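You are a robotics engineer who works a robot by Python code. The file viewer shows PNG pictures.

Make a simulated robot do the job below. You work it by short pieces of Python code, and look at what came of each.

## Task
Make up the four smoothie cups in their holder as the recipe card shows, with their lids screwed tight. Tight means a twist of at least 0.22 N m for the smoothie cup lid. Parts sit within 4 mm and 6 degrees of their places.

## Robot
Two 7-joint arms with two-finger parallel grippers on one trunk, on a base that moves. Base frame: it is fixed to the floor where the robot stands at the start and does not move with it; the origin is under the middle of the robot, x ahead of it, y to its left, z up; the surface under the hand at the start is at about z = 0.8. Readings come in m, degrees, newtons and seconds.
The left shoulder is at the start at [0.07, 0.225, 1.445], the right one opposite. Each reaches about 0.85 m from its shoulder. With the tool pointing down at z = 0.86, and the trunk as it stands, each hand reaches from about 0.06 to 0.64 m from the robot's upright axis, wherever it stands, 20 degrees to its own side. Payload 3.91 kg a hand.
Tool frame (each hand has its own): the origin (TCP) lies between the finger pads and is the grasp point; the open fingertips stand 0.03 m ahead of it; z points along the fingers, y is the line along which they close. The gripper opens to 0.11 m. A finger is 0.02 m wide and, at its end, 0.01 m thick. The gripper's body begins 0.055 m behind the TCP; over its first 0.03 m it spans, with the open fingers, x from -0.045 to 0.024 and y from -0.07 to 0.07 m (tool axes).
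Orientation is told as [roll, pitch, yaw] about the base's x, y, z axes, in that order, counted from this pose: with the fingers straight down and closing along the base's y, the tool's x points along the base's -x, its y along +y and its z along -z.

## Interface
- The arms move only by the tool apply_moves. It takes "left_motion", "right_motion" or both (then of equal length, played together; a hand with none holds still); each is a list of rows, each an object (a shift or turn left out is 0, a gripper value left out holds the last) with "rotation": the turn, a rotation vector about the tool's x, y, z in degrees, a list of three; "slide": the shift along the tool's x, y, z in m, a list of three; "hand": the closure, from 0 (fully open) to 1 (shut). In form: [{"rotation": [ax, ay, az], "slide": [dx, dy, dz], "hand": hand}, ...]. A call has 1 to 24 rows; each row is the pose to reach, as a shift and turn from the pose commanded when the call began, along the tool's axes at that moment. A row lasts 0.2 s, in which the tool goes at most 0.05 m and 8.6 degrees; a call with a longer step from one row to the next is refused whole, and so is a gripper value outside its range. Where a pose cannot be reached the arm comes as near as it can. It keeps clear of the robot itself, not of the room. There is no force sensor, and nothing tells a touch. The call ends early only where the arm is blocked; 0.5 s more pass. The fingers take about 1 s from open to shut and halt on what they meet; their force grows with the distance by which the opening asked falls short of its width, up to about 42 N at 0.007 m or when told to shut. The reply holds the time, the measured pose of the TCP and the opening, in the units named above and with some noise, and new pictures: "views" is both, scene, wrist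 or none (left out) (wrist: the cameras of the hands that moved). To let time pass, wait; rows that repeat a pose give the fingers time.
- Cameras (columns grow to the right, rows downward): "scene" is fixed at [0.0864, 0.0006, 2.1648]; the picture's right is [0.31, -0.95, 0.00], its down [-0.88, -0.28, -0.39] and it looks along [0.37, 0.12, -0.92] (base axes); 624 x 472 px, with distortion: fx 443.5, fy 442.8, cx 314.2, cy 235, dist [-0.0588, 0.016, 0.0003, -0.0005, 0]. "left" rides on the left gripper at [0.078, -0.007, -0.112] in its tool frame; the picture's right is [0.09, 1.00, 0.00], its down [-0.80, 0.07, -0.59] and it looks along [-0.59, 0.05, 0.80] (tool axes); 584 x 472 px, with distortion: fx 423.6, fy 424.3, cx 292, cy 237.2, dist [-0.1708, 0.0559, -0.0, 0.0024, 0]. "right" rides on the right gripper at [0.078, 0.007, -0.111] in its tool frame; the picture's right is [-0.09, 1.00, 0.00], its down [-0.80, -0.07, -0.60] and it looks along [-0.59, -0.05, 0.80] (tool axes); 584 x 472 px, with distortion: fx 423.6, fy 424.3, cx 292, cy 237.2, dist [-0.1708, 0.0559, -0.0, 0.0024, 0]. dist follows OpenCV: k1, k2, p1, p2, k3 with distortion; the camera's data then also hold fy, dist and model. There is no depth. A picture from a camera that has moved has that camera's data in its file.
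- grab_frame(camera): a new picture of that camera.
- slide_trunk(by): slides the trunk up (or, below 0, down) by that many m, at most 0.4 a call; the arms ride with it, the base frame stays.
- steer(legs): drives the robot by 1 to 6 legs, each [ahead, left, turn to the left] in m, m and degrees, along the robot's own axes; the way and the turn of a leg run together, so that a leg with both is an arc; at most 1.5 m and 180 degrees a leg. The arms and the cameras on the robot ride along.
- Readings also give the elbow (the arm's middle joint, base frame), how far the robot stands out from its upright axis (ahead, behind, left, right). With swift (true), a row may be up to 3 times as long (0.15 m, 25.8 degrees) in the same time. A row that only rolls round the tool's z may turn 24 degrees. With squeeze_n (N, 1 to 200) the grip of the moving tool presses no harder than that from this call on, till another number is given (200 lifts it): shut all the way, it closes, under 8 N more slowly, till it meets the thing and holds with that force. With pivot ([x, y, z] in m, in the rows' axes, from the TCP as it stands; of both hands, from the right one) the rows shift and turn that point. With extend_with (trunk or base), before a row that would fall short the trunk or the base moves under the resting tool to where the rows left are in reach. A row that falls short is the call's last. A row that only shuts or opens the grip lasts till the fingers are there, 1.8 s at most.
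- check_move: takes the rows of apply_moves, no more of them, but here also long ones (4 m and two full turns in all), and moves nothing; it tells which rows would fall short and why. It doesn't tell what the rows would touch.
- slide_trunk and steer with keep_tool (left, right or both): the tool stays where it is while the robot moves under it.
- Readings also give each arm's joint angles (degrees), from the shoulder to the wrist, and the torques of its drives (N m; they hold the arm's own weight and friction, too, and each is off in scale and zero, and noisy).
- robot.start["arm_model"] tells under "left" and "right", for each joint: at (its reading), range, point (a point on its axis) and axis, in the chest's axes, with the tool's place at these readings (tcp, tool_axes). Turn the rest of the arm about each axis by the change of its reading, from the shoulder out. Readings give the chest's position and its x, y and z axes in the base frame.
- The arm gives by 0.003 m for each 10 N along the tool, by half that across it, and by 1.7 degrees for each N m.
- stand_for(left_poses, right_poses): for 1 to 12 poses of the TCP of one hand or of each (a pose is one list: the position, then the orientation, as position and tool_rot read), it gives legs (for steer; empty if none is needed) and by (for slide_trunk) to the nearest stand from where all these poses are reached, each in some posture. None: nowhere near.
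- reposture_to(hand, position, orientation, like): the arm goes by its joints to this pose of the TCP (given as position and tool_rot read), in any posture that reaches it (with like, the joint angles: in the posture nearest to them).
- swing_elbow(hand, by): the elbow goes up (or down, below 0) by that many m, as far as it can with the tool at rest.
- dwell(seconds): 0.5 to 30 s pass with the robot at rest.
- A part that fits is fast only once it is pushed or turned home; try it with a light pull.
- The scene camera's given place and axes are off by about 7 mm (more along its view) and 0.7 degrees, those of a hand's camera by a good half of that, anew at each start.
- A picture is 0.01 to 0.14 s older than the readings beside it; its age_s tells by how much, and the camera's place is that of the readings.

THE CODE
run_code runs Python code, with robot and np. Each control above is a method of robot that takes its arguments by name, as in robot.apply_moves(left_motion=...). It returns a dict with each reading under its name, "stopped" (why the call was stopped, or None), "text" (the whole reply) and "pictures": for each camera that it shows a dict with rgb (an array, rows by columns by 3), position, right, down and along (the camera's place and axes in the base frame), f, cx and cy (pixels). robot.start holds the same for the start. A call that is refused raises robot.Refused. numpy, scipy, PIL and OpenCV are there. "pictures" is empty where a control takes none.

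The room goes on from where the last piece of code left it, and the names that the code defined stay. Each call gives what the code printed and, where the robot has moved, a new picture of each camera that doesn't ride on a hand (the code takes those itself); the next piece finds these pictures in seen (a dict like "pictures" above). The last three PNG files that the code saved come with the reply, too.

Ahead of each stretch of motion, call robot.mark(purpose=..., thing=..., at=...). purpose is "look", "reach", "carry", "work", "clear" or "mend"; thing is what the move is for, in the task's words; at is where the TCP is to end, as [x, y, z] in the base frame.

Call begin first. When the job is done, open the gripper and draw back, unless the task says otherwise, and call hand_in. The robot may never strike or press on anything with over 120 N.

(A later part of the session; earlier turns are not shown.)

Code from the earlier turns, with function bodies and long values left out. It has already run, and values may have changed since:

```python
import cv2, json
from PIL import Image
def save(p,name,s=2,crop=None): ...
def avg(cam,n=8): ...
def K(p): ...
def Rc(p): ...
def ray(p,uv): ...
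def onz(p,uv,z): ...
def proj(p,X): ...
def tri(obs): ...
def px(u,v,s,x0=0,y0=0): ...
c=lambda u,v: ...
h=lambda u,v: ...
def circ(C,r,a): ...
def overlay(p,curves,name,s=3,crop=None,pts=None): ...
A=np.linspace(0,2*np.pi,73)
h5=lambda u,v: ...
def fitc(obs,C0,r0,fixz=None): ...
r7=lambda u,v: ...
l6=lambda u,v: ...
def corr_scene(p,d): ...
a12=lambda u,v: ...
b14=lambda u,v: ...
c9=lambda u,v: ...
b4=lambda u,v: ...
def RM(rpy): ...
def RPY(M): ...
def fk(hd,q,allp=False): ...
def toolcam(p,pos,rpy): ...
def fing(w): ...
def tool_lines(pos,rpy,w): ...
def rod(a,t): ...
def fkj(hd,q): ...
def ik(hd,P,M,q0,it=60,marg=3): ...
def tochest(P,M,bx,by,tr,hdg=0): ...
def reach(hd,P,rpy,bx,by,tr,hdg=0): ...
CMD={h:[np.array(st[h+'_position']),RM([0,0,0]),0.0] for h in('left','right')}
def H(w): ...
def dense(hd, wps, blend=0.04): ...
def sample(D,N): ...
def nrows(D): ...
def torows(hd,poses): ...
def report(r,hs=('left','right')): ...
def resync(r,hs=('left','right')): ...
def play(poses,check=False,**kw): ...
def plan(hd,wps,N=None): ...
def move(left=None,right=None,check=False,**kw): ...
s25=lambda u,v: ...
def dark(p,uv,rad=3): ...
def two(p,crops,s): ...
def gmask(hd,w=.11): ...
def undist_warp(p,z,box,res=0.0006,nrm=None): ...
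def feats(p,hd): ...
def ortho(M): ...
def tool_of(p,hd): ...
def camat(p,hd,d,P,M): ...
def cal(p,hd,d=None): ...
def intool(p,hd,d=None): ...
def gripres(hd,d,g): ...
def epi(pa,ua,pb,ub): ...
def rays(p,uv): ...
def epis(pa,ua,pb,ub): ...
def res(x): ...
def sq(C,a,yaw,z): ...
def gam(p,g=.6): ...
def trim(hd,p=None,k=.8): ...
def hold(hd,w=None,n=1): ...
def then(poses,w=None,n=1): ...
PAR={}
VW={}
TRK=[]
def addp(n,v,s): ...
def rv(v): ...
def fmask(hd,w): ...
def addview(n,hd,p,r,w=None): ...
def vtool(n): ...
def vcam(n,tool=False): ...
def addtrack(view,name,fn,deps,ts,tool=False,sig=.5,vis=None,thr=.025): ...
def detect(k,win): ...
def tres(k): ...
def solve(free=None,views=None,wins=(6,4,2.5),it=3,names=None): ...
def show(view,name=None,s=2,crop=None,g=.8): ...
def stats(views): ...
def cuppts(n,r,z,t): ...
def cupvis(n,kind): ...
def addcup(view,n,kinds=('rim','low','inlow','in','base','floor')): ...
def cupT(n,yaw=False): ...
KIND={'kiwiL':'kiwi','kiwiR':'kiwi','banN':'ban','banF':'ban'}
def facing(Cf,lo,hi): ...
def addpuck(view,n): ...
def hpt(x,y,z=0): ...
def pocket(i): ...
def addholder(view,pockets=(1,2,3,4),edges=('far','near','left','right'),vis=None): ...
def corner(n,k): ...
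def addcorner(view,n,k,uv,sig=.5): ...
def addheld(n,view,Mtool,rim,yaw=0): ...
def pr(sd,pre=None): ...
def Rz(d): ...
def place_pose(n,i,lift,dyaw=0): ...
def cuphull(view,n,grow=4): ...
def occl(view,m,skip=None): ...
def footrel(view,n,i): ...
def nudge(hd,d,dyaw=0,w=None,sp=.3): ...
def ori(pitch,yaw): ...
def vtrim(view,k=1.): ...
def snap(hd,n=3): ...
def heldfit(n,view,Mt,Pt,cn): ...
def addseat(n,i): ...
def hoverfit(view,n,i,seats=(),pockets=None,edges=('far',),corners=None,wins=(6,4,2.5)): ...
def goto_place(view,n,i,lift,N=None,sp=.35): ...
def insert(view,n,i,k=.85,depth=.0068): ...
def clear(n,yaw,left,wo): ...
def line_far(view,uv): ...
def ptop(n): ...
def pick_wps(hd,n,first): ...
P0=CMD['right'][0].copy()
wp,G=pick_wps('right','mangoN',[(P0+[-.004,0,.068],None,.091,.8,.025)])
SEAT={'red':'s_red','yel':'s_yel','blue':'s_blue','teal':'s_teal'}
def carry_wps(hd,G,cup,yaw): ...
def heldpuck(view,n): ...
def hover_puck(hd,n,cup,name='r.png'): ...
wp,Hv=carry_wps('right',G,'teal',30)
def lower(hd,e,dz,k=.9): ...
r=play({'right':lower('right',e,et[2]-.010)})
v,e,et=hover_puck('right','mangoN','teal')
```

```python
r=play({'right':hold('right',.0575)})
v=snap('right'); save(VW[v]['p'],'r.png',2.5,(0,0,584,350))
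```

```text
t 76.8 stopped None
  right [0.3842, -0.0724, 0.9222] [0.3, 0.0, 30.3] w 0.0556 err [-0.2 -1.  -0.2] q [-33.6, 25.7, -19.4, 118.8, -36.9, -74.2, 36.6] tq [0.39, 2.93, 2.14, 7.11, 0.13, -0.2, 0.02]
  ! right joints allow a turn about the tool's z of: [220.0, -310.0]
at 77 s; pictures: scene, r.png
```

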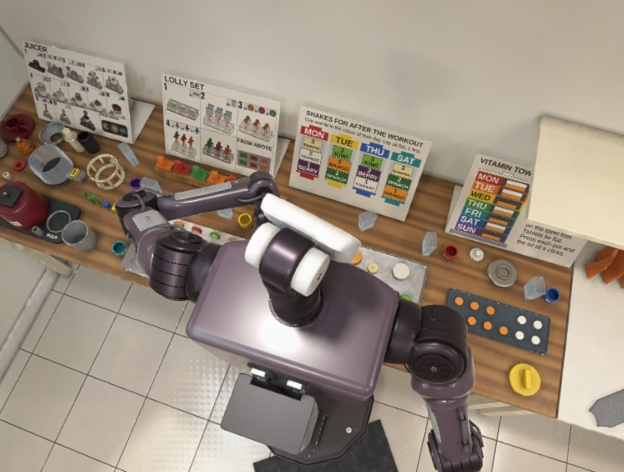

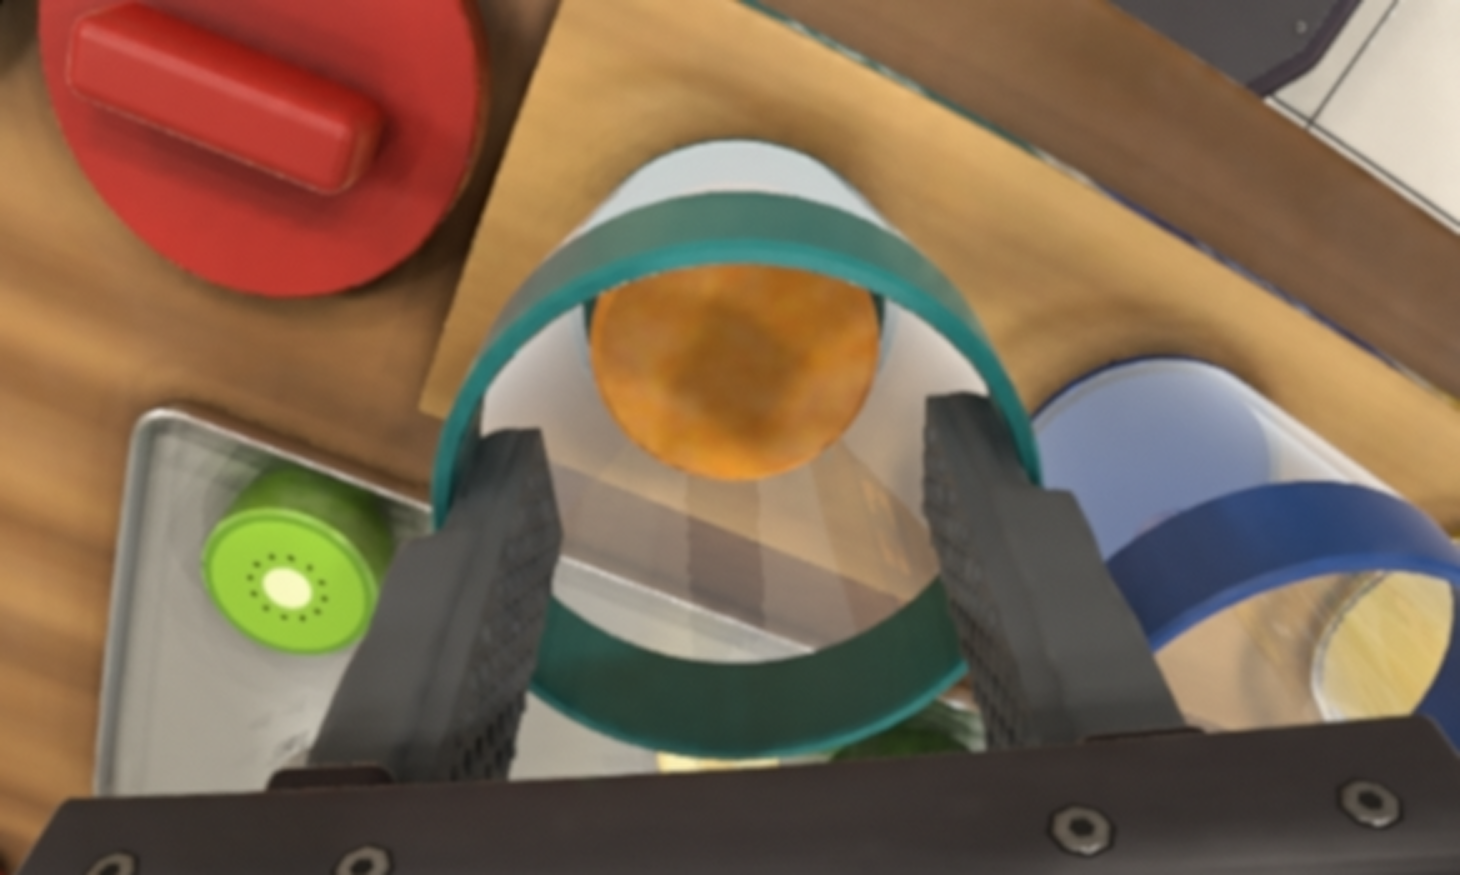

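```python
STACK={k:[] for k in SEAT}
def incup(view,n,cup,name=None,z0=None):
    s_=SEAT[cup]; k=KIND[n]; addcup(view,s_,('rim','low','inlow')); solve(['v_'+view],[view],wins=(5,3),names=[s_])
    C=PAR[s_][:3]; zt=C[2]-PAR['cup'][0]+PAR['cup'][6]+sum(PAR[KIND[m]][1] for m in STACK[cup] if m!=n)+PAR[k][1]
    nm='in_'+n; addp(nm,[C[0],C[1],zt],[.006,.006,.0015]); ts=np.linspace(0,2*np.pi,72,endpoint=False)
    def vis(X,Cc):
        d=Cc-X; at=X+d*((C[2]-X[:,2])/d[:,2])[:,None]; return (np.linalg.norm(at[:,:2]-C[:2],axis=1)<PAR['cup'][2]-.002)&facing(lambda:PAR[nm][:2],-2,.1)(X,Cc)
    addtrack(view,nm,lambda t:circ(PAR[nm],PAR[k][0],t),[nm,k],ts,vis=vis)
    solve([nm],[view],wins=(10,6,3),names=[nm]); kk=TRK[-1]
    print(n,'in',cup,'offset mm',((PAR[nm]-[C[0],C[1],zt])*1000).round(1),'pts',len(kk['t']),'res px',np.round(np.median(np.abs(tres(kk)))*.5,2) if len(kk['t']) else None)
    if n not in STACK[cup]: STACK[cup].append(n)
    return show(view,name,2,(120,20,470,330))
incup(v,'mangoN','teal','a.png')
def leave(hd,w):
    P0=CMD[hd][0].copy(); return [(np.array([P0[0],P0[1],.952]),None,w,.6,0),(np.array([P0[0]+.004,P0[1],.972]),None,w,1,.015)]
def fetch(hd,n,thing,cup,yaw,prev,wn=None,check=True):
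    # leave the cup, take puck n, bring it over the cup
    pre=[]
    if prev:
        wn=wn or .052; robot.mark(purpose='clear',thing=prev,at=[*CMD[hd][0][:2],.97])
        r=play({hd:hold(hd,wn)}) if abs(H(wn)-CMD[hd][2])>.01 else None
    wp,G=pick_wps(hd,n,leave(hd,wn) if prev else [])
    cw,Hv=carry_wps(hd,G,cup,yaw)
    t=move(**{hd:wp+cw+[(Hv-[0,0,.04],None,None)]},check=True); assert 'every row' in t
    robot.mark(purpose='reach',thing=thing,at=G.tolist())
    r=play({hd:then(plan(hd,wp),0.0)},squeeze_n=10)
    assert abs(r[hd+'_grip_width']-2*PAR[KIND[n]][0])<.004
    robot.mark(purpose='carry',thing=thing,at=(Hv-[0,0,.037]).tolist())
    cw,Hv=carry_wps(hd,CMD[hd][0],cup,yaw); r=move(**{hd:cw})
    return hover_puck(hd,n,cup,hd[0]+'.png')
v,e,et=fetch('right','yogR','yoghurt puck','blue',25,'mango puck')
```

```text
mangoN in teal offset mm [-0.3 -0.1  1.2] pts 42 res px 0.12
t 78.2 stopped None
  right [0.3838, -0.0725, 0.9219] [0.3, 0.1, 30.4] w 0.0527 err [-0.6 -1.1 -0.5] q [-33.7, 25.7, -19.4, 118.8, -36.9, -74.2, 36.6] tq [0.26, 3.05, 2.17, 6.66, 0.21, -0.13, -0.01]
  ! right joints allow a turn about the tool's z of: [220.0, -310.0]
check 21 every row is in reach
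t 82.9 stopped None
  right [0.5935, -0.1088, 0.8436] [-0.1, 0.0, 10.2] w 0.0525 err [ 1.4  0.5 -0.9] q [-0.1, 8.9, -9.9, 76.9, -30.7, -72.0, 29.7] tq [9.11, 1.71, 3.39, 7.21, 0.09, -0.25, -0.01]
  ! right joints allow a turn about the tool's z of: [130.0, -310.0]
t 86.2 stopped None
  right [0.3859, 0.0304, 0.9605] [0.3, -0.1, 25.4] w 0.0525 err [ 0.7 -1.4  0.9] q [-21.9, 18.2, -36.1, 118.1, -42.6, -88.3, 57.3] tq [1.36, -0.48, 1.8, 6.87, 0.15, -0.13, -0.1]
  ! right joints allow a turn about the tool's z of: [200.0, -250.0]
R29 [-0.8  0.2  0.3] [-0.01 -0.01  0.  ] hp_yogRR29.top:23/0.43 hp_yogRR29.topn:20/0.31 hp_yogRR29.bot:24/0.24 s_blue.rim:11/0.19 s_blue.low:24/0.15 s_blue.inlow:8/0.36 s_blue.in:18/0.27 s_yel.rim:11/0.51 s_yel.low:22/0.68 s_yel.inlow:31/0.39 s_yel.in:11/0.49 s_teal.rim:23/0.82 s_teal.low:18/1.68 s_teal.inlow:24/0.91 s_teal.in:17/1.66
puck in tool [-0.001  -0.0001  0.0167 -0.0152  0.0015] centre-rim [ 0.0008 -0.0004  0.0191] tool-rim [-0.0002 -0.0009  0.0466] tilt [ 0.3 -0.  25.4] cup [0.3849 0.0317 0.9128]
at 86 s; pictures: scene, a.png, r.png
```

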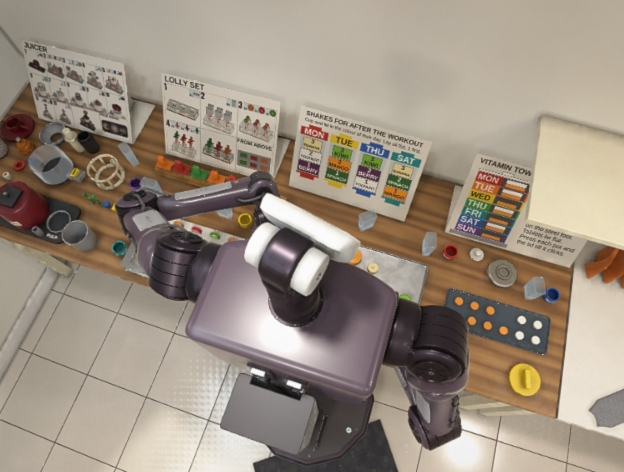

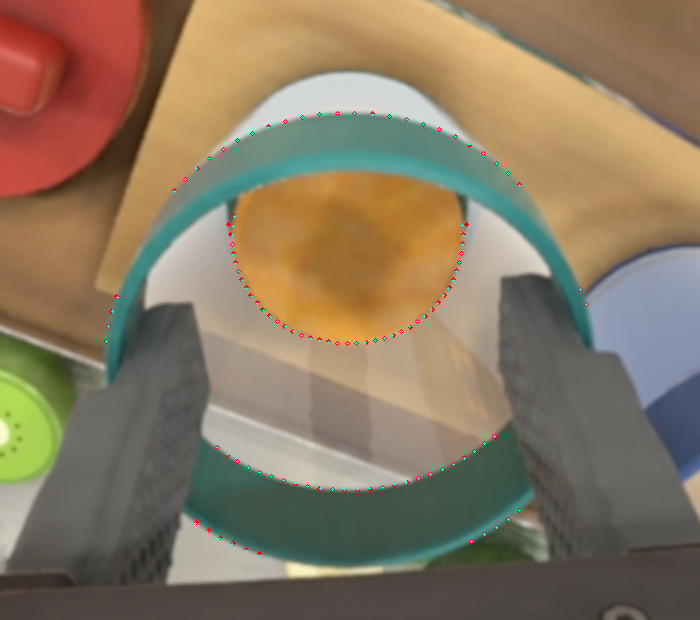

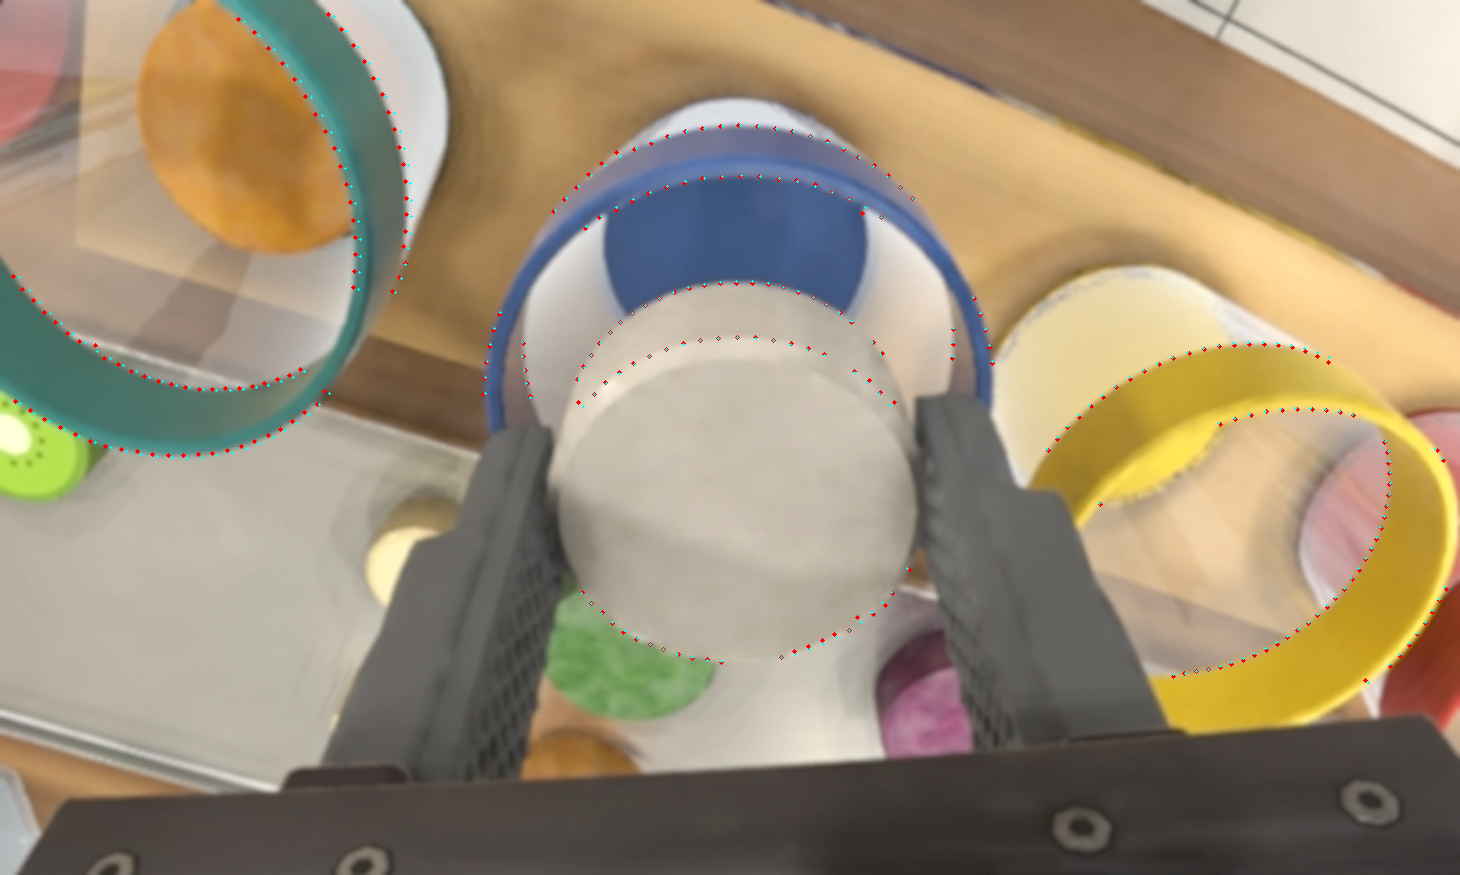

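```python
def drop(hd,n,cup,e,et,zt=.010,w=.0567):
    r=play({hd:then(lower(hd,e,et[2]-zt,.85),w)})
    v=snap(hd); return incup(v,n,cup)
im=drop('right','yogR','blue',e,et); Image.fromarray(im).save('a.png')
def ok(n,cup): return np.linalg.norm(PAR['in_'+n][:2]-PAR[SEAT[cup]][:2])<.003
if ok('yogR','blue'): v,e,et=fetch('right','spinM','spinach puck','teal',30,'yoghurt puck')
```

```text
t 87.7 stopped None
  right [0.3826, 0.0319, 0.92] [0.4, 0.3, 25.4] w 0.0557 err [-1.9 -0.2 -3. ] q [-15.8, 22.8, -43.0, 111.5, -39.0, -81.6, 61.0] tq [2.22, -0.09, 2.08, 7.2, 0.05, -0.04, -0.06]
  ! right joints allow a turn about the tool's z of: [240.0, -340.0]
yogR in blue offset mm [-1.5 -0.3  2.4] pts 34 res px 0.41
t 88.3 stopped None
  right [0.383, 0.0313, 0.922] [0.2, -0.2, 24.9] w 0.0529 err [-1.5 -0.8 -1. ] q [-15.5, 23.5, -43.7, 111.9, -38.4, -81.3, 61.7] tq [1.55, -0.38, 2.05, 7.33, 0.11, -0.28, -0.05]
  ! right joints allow a turn about the tool's z of: [240.0, -340.0]
check 18 every row is in reach
t 93.0 stopped None
  right [0.5126, 0.0442, 0.8435] [0.1, 0.0, 30.1] w 0.0527 err [ 0.2 -0.7 -1. ] q [2.2, 11.0, -40.5, 81.0, -32.7, -71.7, 42.4] tq [6.88, -1.89, 3.5, 6.94, 0.02, -0.27, 0.01]
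  ! right joints allow a turn about the tool's z of: [150.0, -320.0]
t 96.2 stopped None
  right [0.3857, -0.0735, 0.9564] [0.2, 0.0, 30.1] w 0.0527 err [ 0.1 -1.6 -2.5] q [-37.1, 17.1, -10.5, 124.8, -51.3, -80.5, 39.9] tq [0.07, 2.31, 1.99, 6.91, 0.16, -0.14, -0.02]
  ! right joints allow a turn about the tool's z of: [240.0, -240.0]
R31 [-0.4 -0.   1. ] [-0.    0.02  0.  ] hp_spinMR31.top:27/0.28 hp_spinMR31.topn:22/0.38 hp_spinMR31.bot:25/0.31 s_teal.rim:12/0.19 s_teal.low:24/0.11 s_teal.inlow:8/0.30 s_teal.in:18/0.12 s_blue.rim:19/0.49 s_blue.low:20/0.50 s_blue.inlow:27/0.35 s_blue.in:17/0.06
puck in tool [-0.0012 -0.0002  0.0193 -0.0207  0.0002] centre-rim [ 0.0011 -0.0007  0.0155] tool-rim [-0.0001 -0.0013  0.0457] tilt [ 0.2  0.1 30.2] cup [ 0.3856 -0.072   0.9121]
at 96 s; pictures: scene, a.png, r.png
```

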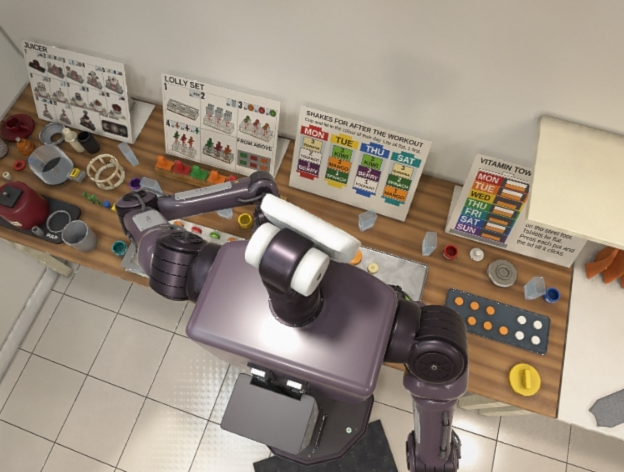

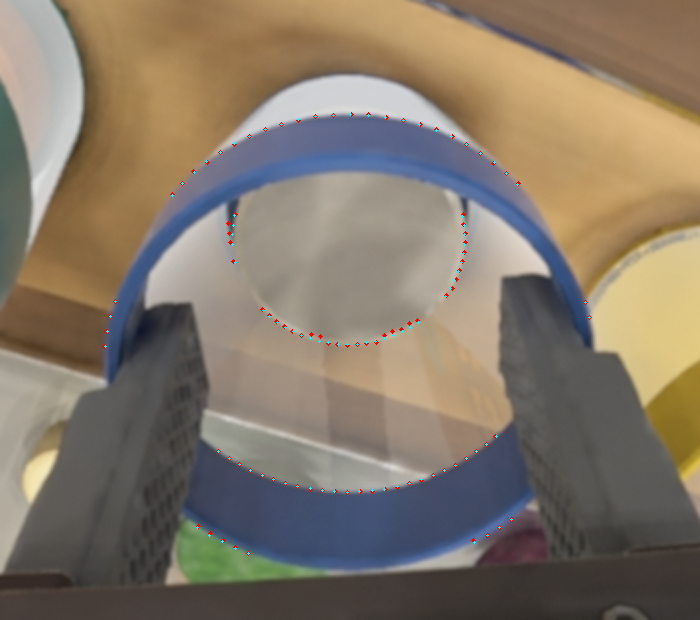

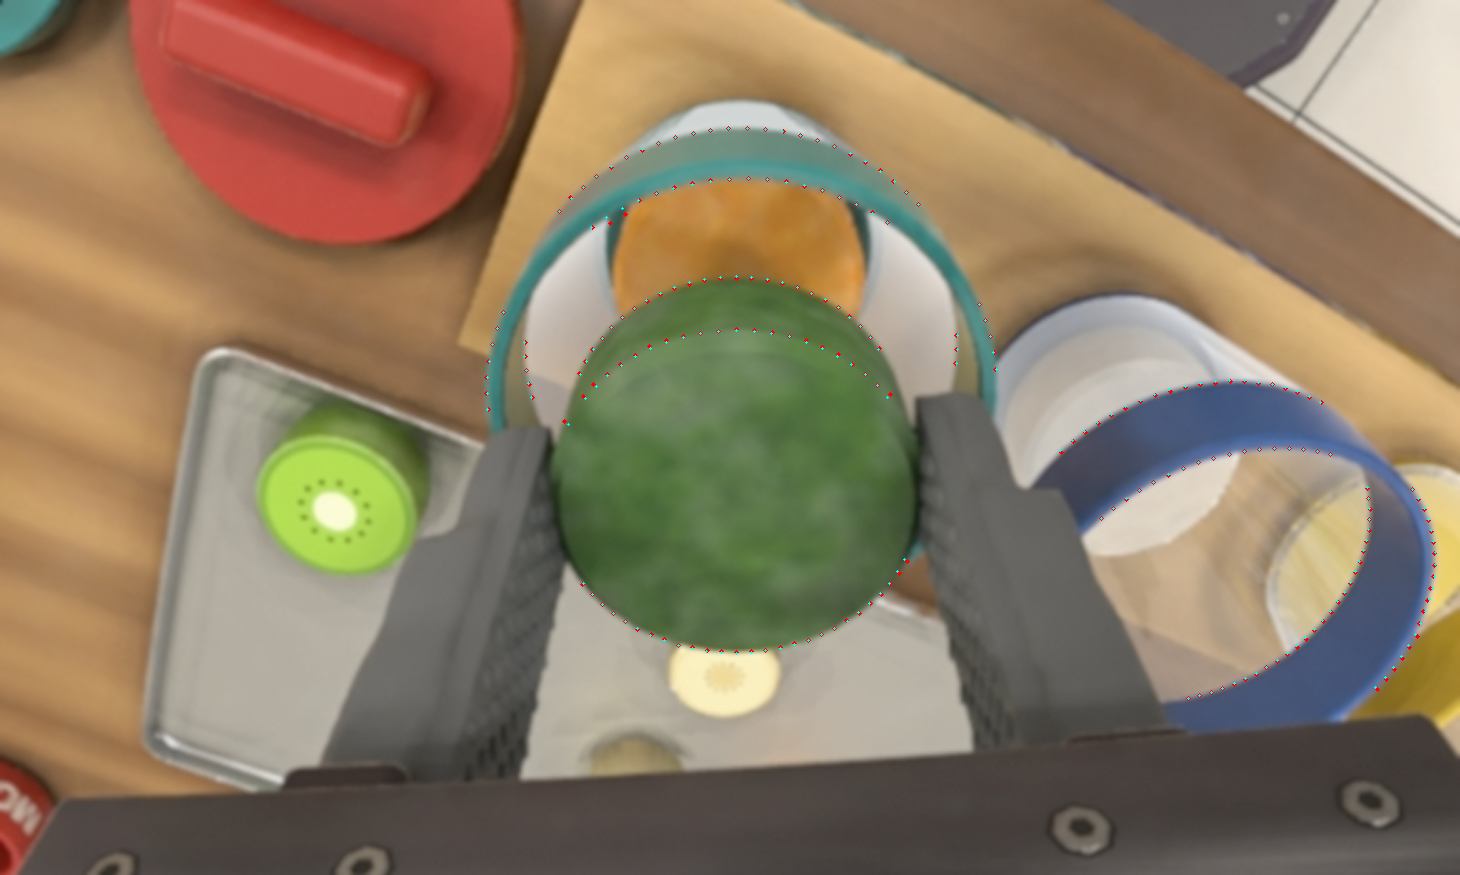

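```python
im=drop('right','spinM','teal',e,et); Image.fromarray(im).save('a.png')
if ok('spinM','teal'): v,e,et=fetch('right','banN','banana slice','teal',25,'spinach puck')
```

```text
t 97.5 stopped None
  right [0.3843, -0.0728, 0.9205] [0.1, 0.2, 30.4] w 0.0554 err [-0.4 -1.5 -2.7] q [-31.5, 27.5, -20.2, 118.5, -43.5, -73.8, 44.5] tq [0.05, 3.05, 3.14, 6.5, 0.04, -0.17, -0.05]
  ! right joints allow a turn about the tool's z of: [230.0, -310.0]
spinM in teal offset mm [ 4.5 -5.   3.2] pts 26 res px 0.24
at 98 s; pictures: scene, a.png
```

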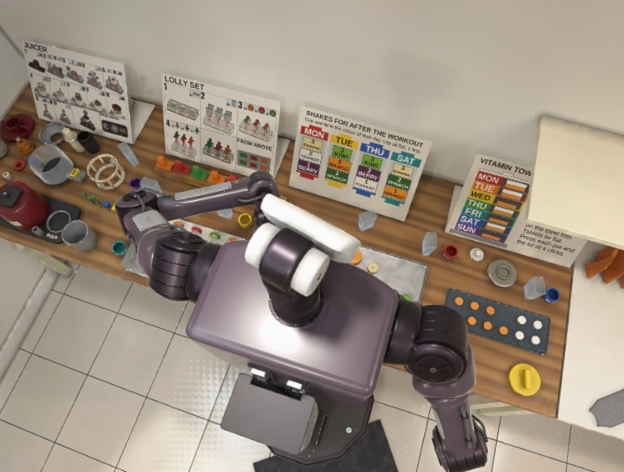

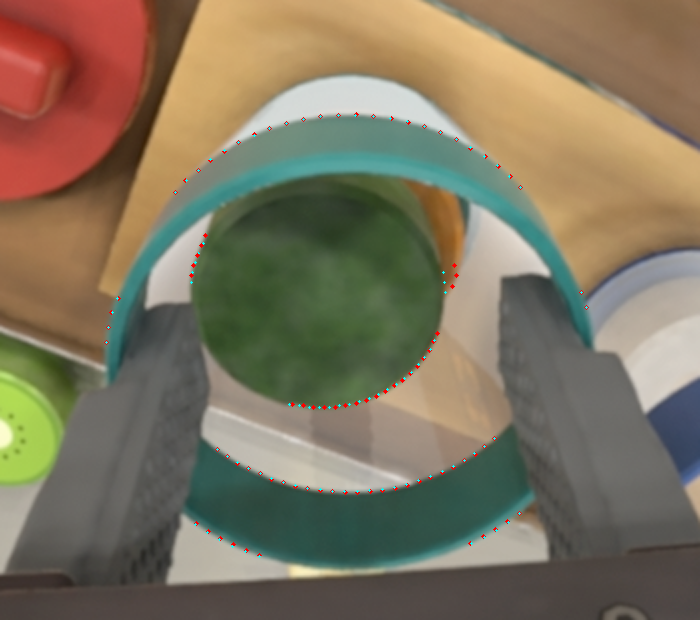

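```python
v=snap('right',5)
def incup(view,n,cup,name=None,start=None):
    s_=SEAT[cup]; k=KIND[n]; addcup(view,s_,('rim','low','inlow')); solve(['v_'+view],[view],wins=(5,3),names=[s_])
    C=PAR[s_][:3]; below=STACK[cup][:STACK[cup].index(n)] if n in STACK[cup] else STACK[cup]
    zt=C[2]-PAR['cup'][0]+PAR['cup'][6]+sum(PAR[KIND[m]][1] for m in below)+PAR[k][1]+.0008
    nm='in_'+n; addp(nm,[C[0],C[1],zt],[.006,.006,.001]); ts=np.linspace(0,2*np.pi,72,endpoint=False)
    def vis(X,Cc):
        d=Cc-X; at=X+d*((C[2]-X[:,2])/d[:,2])[:,None]; return (np.linalg.norm(at[:,:2]-C[:2],axis=1)<PAR['cup'][2]-.002)&facing(lambda:PAR[nm][:2],-2,.05)(X,Cc)
    addtrack(view,nm,lambda t:circ(PAR[nm],PAR[k][0],t),[nm,k],ts,vis=vis); kk=TRK[-1]; best=None
    for d in ([(0,0),(.004,0),(-.004,0),(0,.004),(0,-.004)] if start is None else [start]):
        PAR[nm][:]=[C[0]+d[0],C[1]+d[1],zt]; solve([nm],[view],wins=(9,5,3),names=[nm],it=2)
        sc_=(np.abs(tres(kk))<1.5).sum() if len(kk['t']) else 0
        if best is None or sc_>best[0]: best=(sc_,PAR[nm].copy())
    PAR[nm][:]=best[1]; solve([nm],[view],wins=(3,),names=[nm])
    print(n,'in',cup,'offset mm',((PAR[nm]-[C[0],C[1],zt])*1000).round(1),'pts',len(kk['t']),best[0],'res px',np.round(np.median(np.abs(tres(kk)))*.5,2) if len(kk['t']) else None)
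    if n not in STACK[cup]: STACK[cup].append(n)
    return show(view,name,2,(120,20,470,330))
incup(v,'spinM','teal')
C=PAR['s_teal'][:3]
overlay(gam(vcam(v),.7),[circ(PAR['in_spinM'],.0267,A),circ(PAR['in_spinM']-[0,0,.0217],.0267,A),circ(PAR['in_mangoN'],.0267,A)],'a.png',5,(170,60,420,290)); save(gam(vcam(v),.7),'b.png',5,(170,60,420,290))
```

```text
spinM in teal offset mm [ 5.3 -4.8  1.5] pts 37 37 res px 0.16
at 98 s; pictures: a.png, b.png
```

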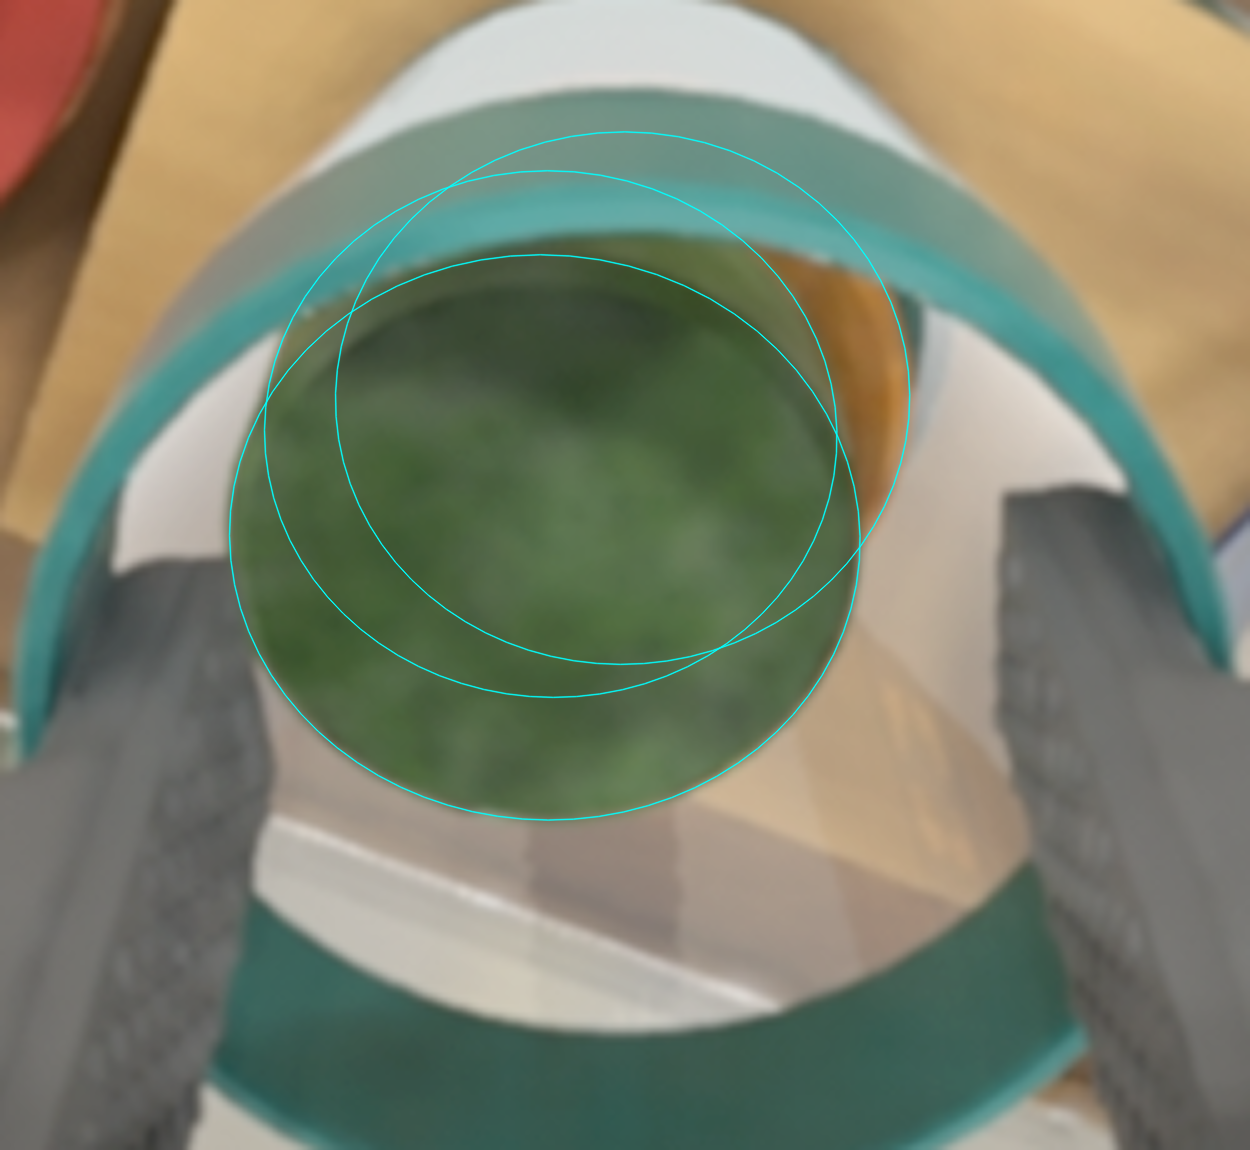

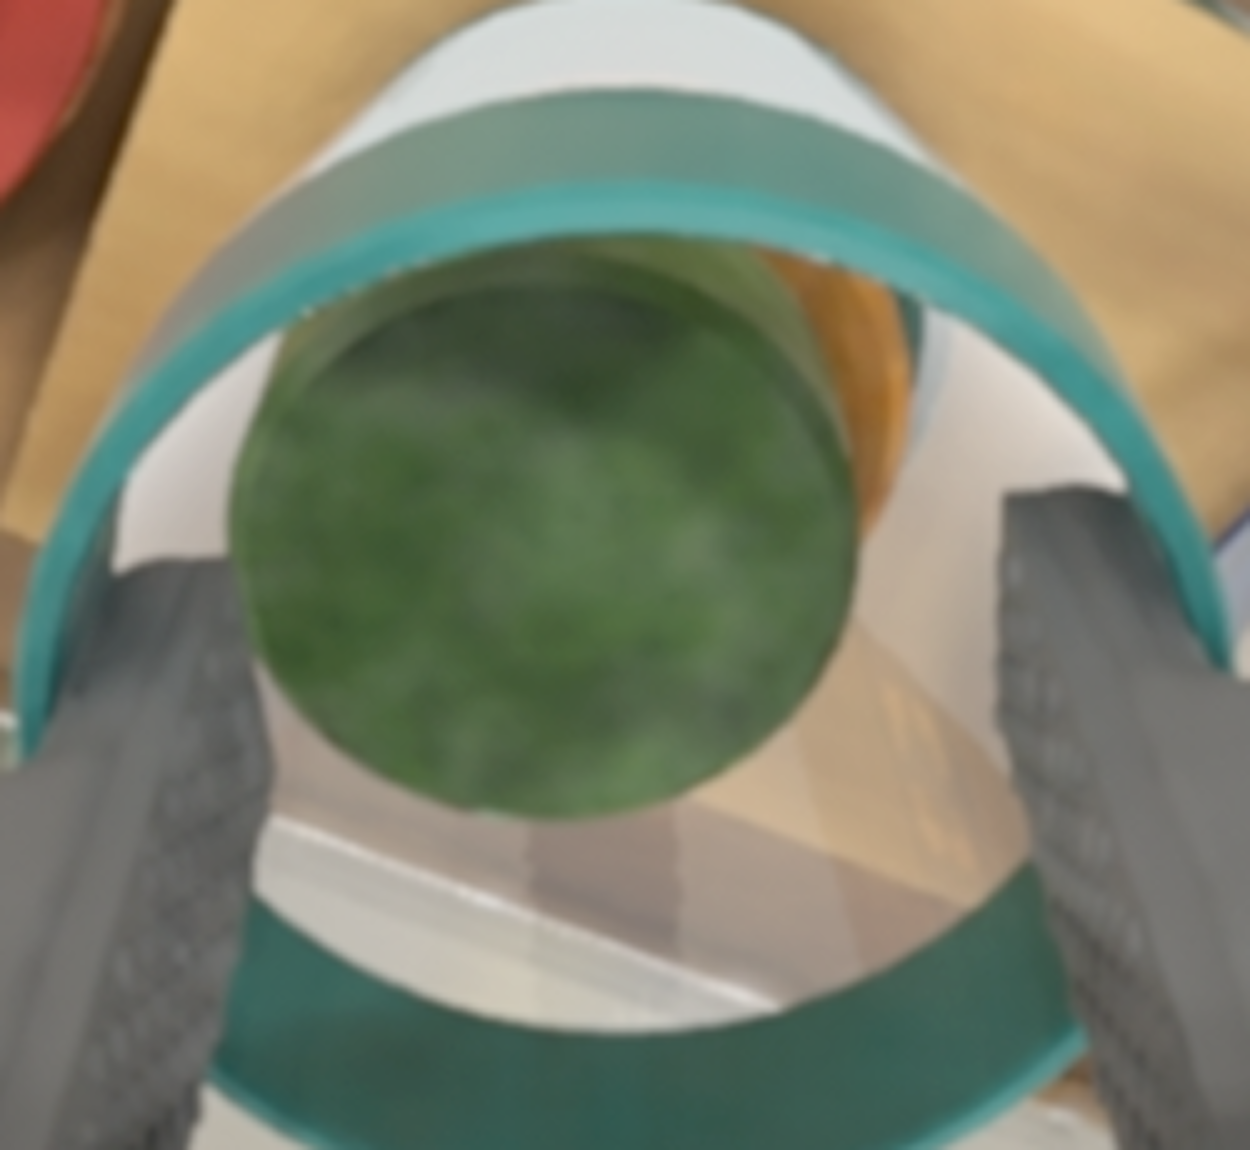

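```python
C=PAR['s_teal'][:3].copy(); off=PAR['in_spinM'][:2]-C[:2]
Pt,Mt=vtool(v); print(Pt-C,CMD['right'][0]-C)
robot.mark(purpose='mend',thing='spinach puck',at=[C[0],C[1],.9])
r=play({'right':hold('right',.014)})
v=snap('right'); addcup(v,'s_teal',('rim','low','inlow')); solve(['v_'+v],[v],wins=(5,3),names=['s_teal']); Pt,Mt=vtool(v); print(Pt-C)
P,M,g=CMD['right']; d=np.array([C[0]+off[0],C[1]+off[1],.8998])-Pt
r=play({'right':[(P+d*np.array([a,a,b]),M,g) for a,b in((.5,.25),(1,.6),(1,.85),(1,1))]})
v=snap('right'); im=incup(v,'spinM','teal','a.png',start=off); print(vtool(v)[0]-C)
```

```text
[-0.0014 -0.0007  0.0098] [-0.0009  0.0007  0.0111]
t 101.2 stopped None
  right [0.3846, -0.0729, 0.9203] [0.6, 0.2, 30.4] w 0.0133 err [-0.1 -1.6 -2.9] q [-30.8, 28.0, -20.5, 118.1, -45.1, -73.0, 46.4] tq [0.06, 3.03, 2.59, 6.96, 0.19, -0.23, -0.06]
  ! right joints allow a turn about the tool's z of: [230.0, -310.0]
[-0.0012 -0.0013  0.0099]
t 102.4 stopped None
  right [0.392, -0.0758, 0.9056] [0.1, 0.0, 30.4] w 0.0138 err [ 0.8 -1.   4.6] q [-27.8, 29.5, -23.2, 114.4, -42.1, -70.8, 45.5] tq [-0.73, 2.58, 2.07, 1.61, 0.11, 0.46, -0.09]
  ! right joints allow a turn about the tool's z of: [200.0, -310.0]
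spinM in teal offset mm [ 4.7 -5.3  2.1] pts 21 20 res px 0.17
[ 0.0061 -0.0041 -0.0061]
at 102 s; pictures: scene, a.png
```

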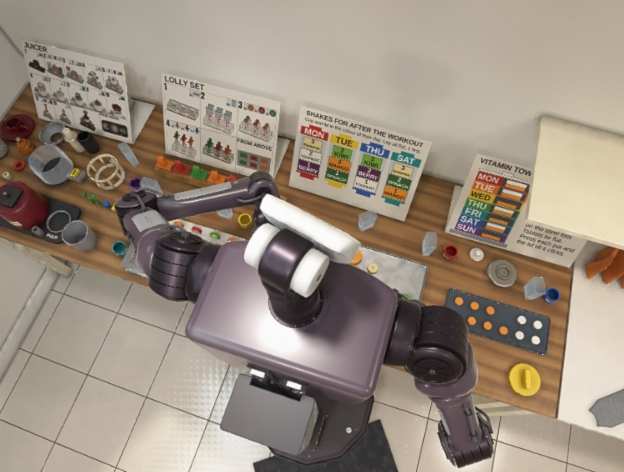

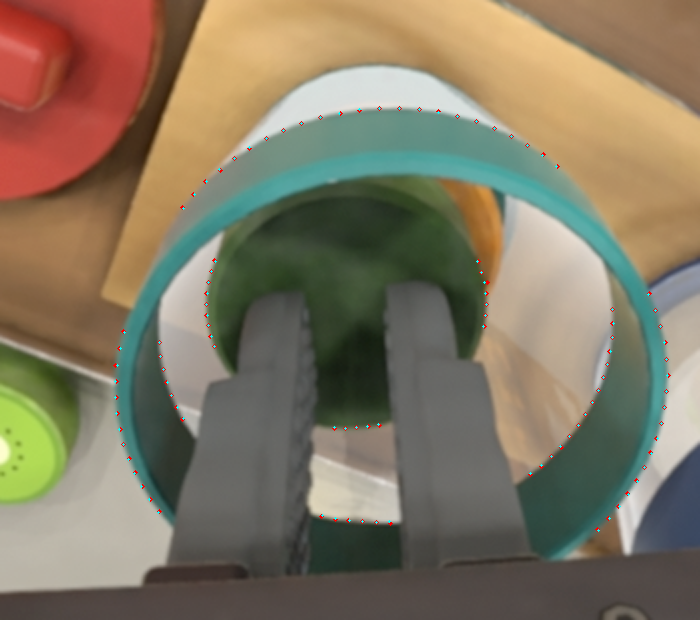

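```python
P,M,g=CMD['right']; off=PAR['in_spinM'][:2]-C[:2]; up=np.array([0,0,.0048]); d=np.array([-off[0],-off[1],0])
r=play({'right':[(P+up,M,g)]+[(P+up+d*a,M,g) for a in(.1,.4,.75,1.0)]})
v=snap('right'); im=incup(v,'spinM','teal','a.png'); print(vtool(v)[0]-C,PAR['s_teal'][:3])
```

```text
t 103.8 stopped None
  right [0.3867, -0.0705, 0.9059] [0.2, -0.1, 30.4] w 0.0138 err [ 0.2 -1.   0.1] q [-27.8, 30.5, -25.2, 115.0, -40.4, -70.8, 46.1] tq [0.77, 3.77, 2.56, 5.95, 0.1, -0.06, 0.0]
  ! right joints allow a turn about the tool's z of: [210.0, -310.0]
spinM in teal offset mm [-0.1  0.1  2.1] pts 21 21 res px 0.13
[ 0.0011  0.0012 -0.0059] [ 0.3856 -0.072   0.9121]
at 104 s; pictures: scene, a.png
```

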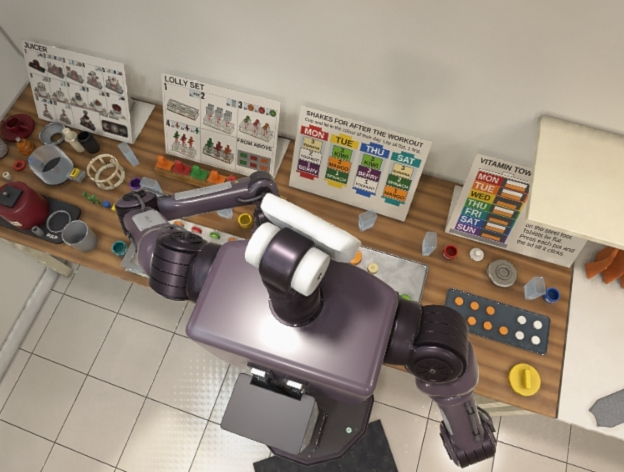

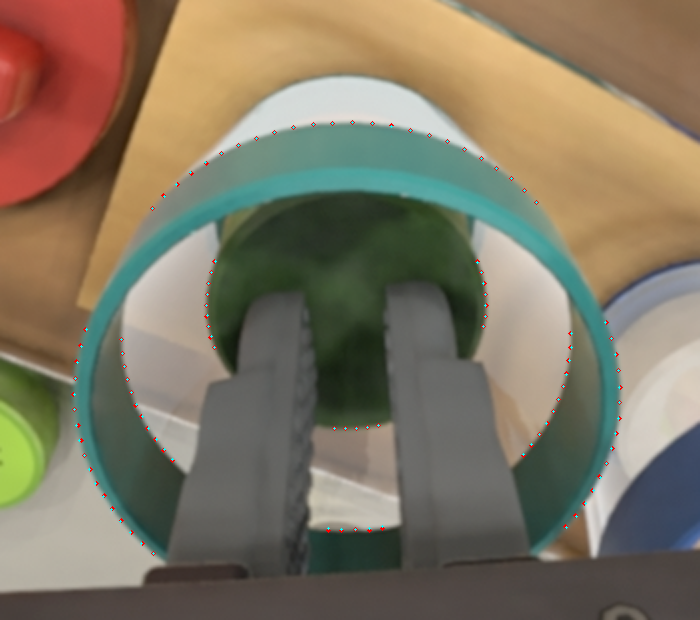

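```python
CMD['right'][0]+=np.array([0,-.001,-.001])
v,e,et=fetch('right','banN','banana slice','teal',25,'spinach puck',wn=.014)
```

```text
check 18 every row is in reach
t 107.4 stopped None
  right [0.505, -0.0185, 0.8415] [-0.1, 0.1, 15.5] w 0.0327 err [-2.   1.1 -0.3] q [-5.1, 15.2, -31.0, 86.7, -32.4, -70.5, 48.7] tq [5.86, 0.05, 2.93, 6.21, 0.08, -0.18, -0.06]
  ! right joints allow a turn about the tool's z of: [150.0, -320.0]
t 109.7 stopped None
  right [0.3852, -0.0725, 0.9595] [0.2, 0.0, 25.2] w 0.0327 err [-0.4 -0.5  0.4] q [-37.0, 16.8, -10.3, 124.9, -52.6, -80.6, 45.8] tq [-1.18, 2.26, 1.91, 6.83, 0.06, -0.22, -0.07]
  ! right joints allow a turn about the tool's z of: [230.0, -240.0]
R37 [ 0.  -0.7  0.9] [ 0.01 -0.02 -0.  ] hp_banNR37.top:24/0.17 hp_banNR37.topn:22/0.24 hp_banNR37.bot:25/0.21 s_teal.rim:36/0.35 s_teal.low:24/0.16 s_teal.inlow:13/0.04 s_teal.in:18/0.12 s_blue.rim:16/0.68 s_blue.low:29/0.37 s_blue.inlow:42/0.37 s_blue.in:27/0.28
puck in tool [-0.0006  0.      0.0187 -0.0175  0.0006] centre-rim [ 0.0001 -0.0005  0.0196] tool-rim [-0.0005 -0.0009  0.0478] tilt [ 0.2  0.  25.2] cup [ 0.3856 -0.072   0.912 ]
at 110 s; pictures: scene, r.png
```

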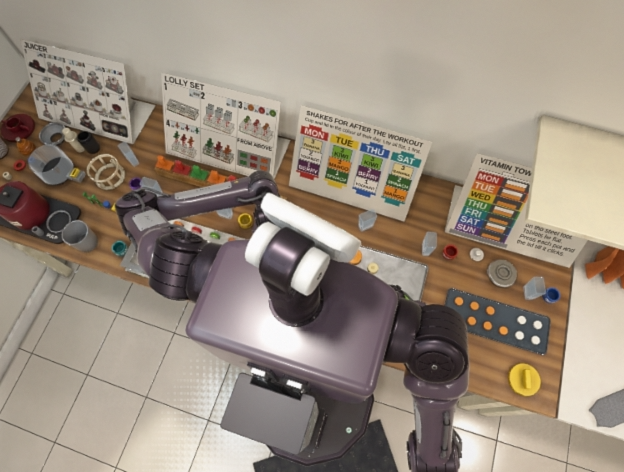

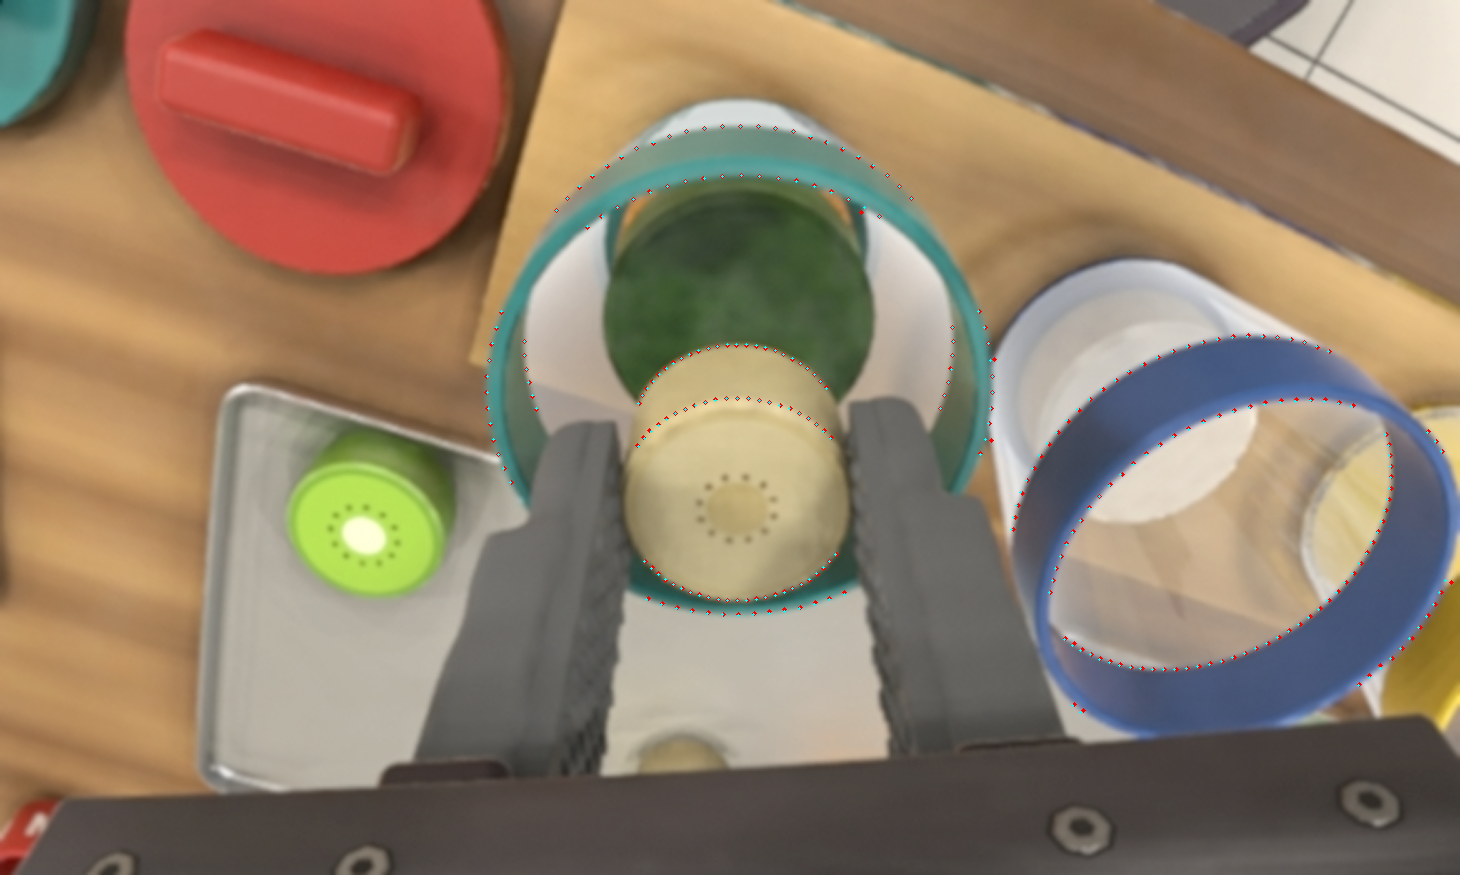

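```python
ZEX={1:.0012,2:.004,3:.005}
_old=incup
def incup(view,n,cup,name=None,start=None):
    lv=(STACK[cup].index(n) if n in STACK[cup] else len(STACK[cup]))+1; keep=PAR['cup'][6]; PAR['cup'][6]+=ZEX[lv]-.0008
    try: return _old(view,n,cup,name,start)
    finally: PAR['cup'][6]=keep
im=drop('right','banN','teal',e,et,zt=.003,w=.043); Image.fromarray(im).save('a.png')
if ok('banN','teal'):
    robot.mark(purpose='clear',thing='banana slice',at=[.50,-.215,.985])
    r=move(right=leave('right',.043)+[((.50,-.215,.985),ori(0,15),.058)]); vR=snap('right')
    CMD['left'][0]+=np.array([.0015,.0005,.0015])
    v,e,et=fetch('left','berryN','berry puck','red',-15,None)
```

```text
t 111.3 stopped None
  right [0.3856, -0.0719, 0.9139] [0.2, 0.2, 25.2] w 0.043 err [ 0.2 -0.3 -0.4] q [-28.6, 30.0, -23.5, 116.5, -43.7, -71.7, 53.2] tq [0.32, 2.67, 3.03, 6.77, 0.03, -0.25, -0.1]
  ! right joints allow a turn about the tool's z of: [220.0, -320.0]
banN in teal offset mm [ 0.7  1.  -0.3] pts 43 30 res px 0.32
t 115.9 stopped None
  right [0.5002, -0.2154, 0.9842] [-0.1, 0.2, 15.2] w 0.0578 err [ 0.2 -0.4 -0.8] q [-21.5, -9.0, 18.0, 118.4, -8.8, -94.8, -26.2] tq [3.49, 2.12, 1.62, 6.97, 0.18, -0.32, -0.07]
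  ! right joints allow a turn about the tool's z of: [240.0, -10.0]
check 16 every row is in reach
t 120.3 stopped None
  left [0.508, 0.1555, 0.8446] [0.2, -0.8, -9.9] w 0.0522 err [2.9 0.8 0.1] q [41.4, 25.5, -92.2, 82.4, -55.5, -40.2, 125.0] tq [10.5, -0.24, 4.82, 5.67, 0.07, -0.09, -0.01]
  ! left joints allow a turn about the tool's z of: [330.0, -200.0]
t 122.6 stopped None
  left [0.3857, 0.2407, 0.9587] [0.3, -0.9, -15.0] w 0.0522 err [ 0.4  0.4 -0.6] q [43.7, 51.9, -97.8, 124.6, -64.4, -49.6, 137.9] tq [6.24, 3.02, 3.35, 6.18, 0.07, 0.01, -0.06]
  ! left joints allow a turn about the tool's z of: [320.0, -40.0]
L40 [-0.2 -0.2  0. ] [-0.01 -0.02 -0.  ] hp_berryNL40.top:26/0.25 hp_berryNL40.topn:13/0.56 hp_berryNL40.bot:25/0.31 s_red.rim:11/0.36 s_red.low:25/0.15 s_red.inlow:9/0.05 s_red.in:19/0.15 s_yel.rim:25/0.95 s_yel.low:29/0.32 s_yel.inlow:42/0.92 s_yel.in:26/0.45
puck in tool [ 0.0018 -0.      0.0206  0.0002 -0.0027] centre-rim [-0.0015  0.0003  0.0153] tool-rim [-0.0003 -0.0002  0.0468] tilt [  0.4  -0.9 -14.9] cup [0.3857 0.2406 0.9118]
at 123 s; pictures: scene, a.png, l.png
```

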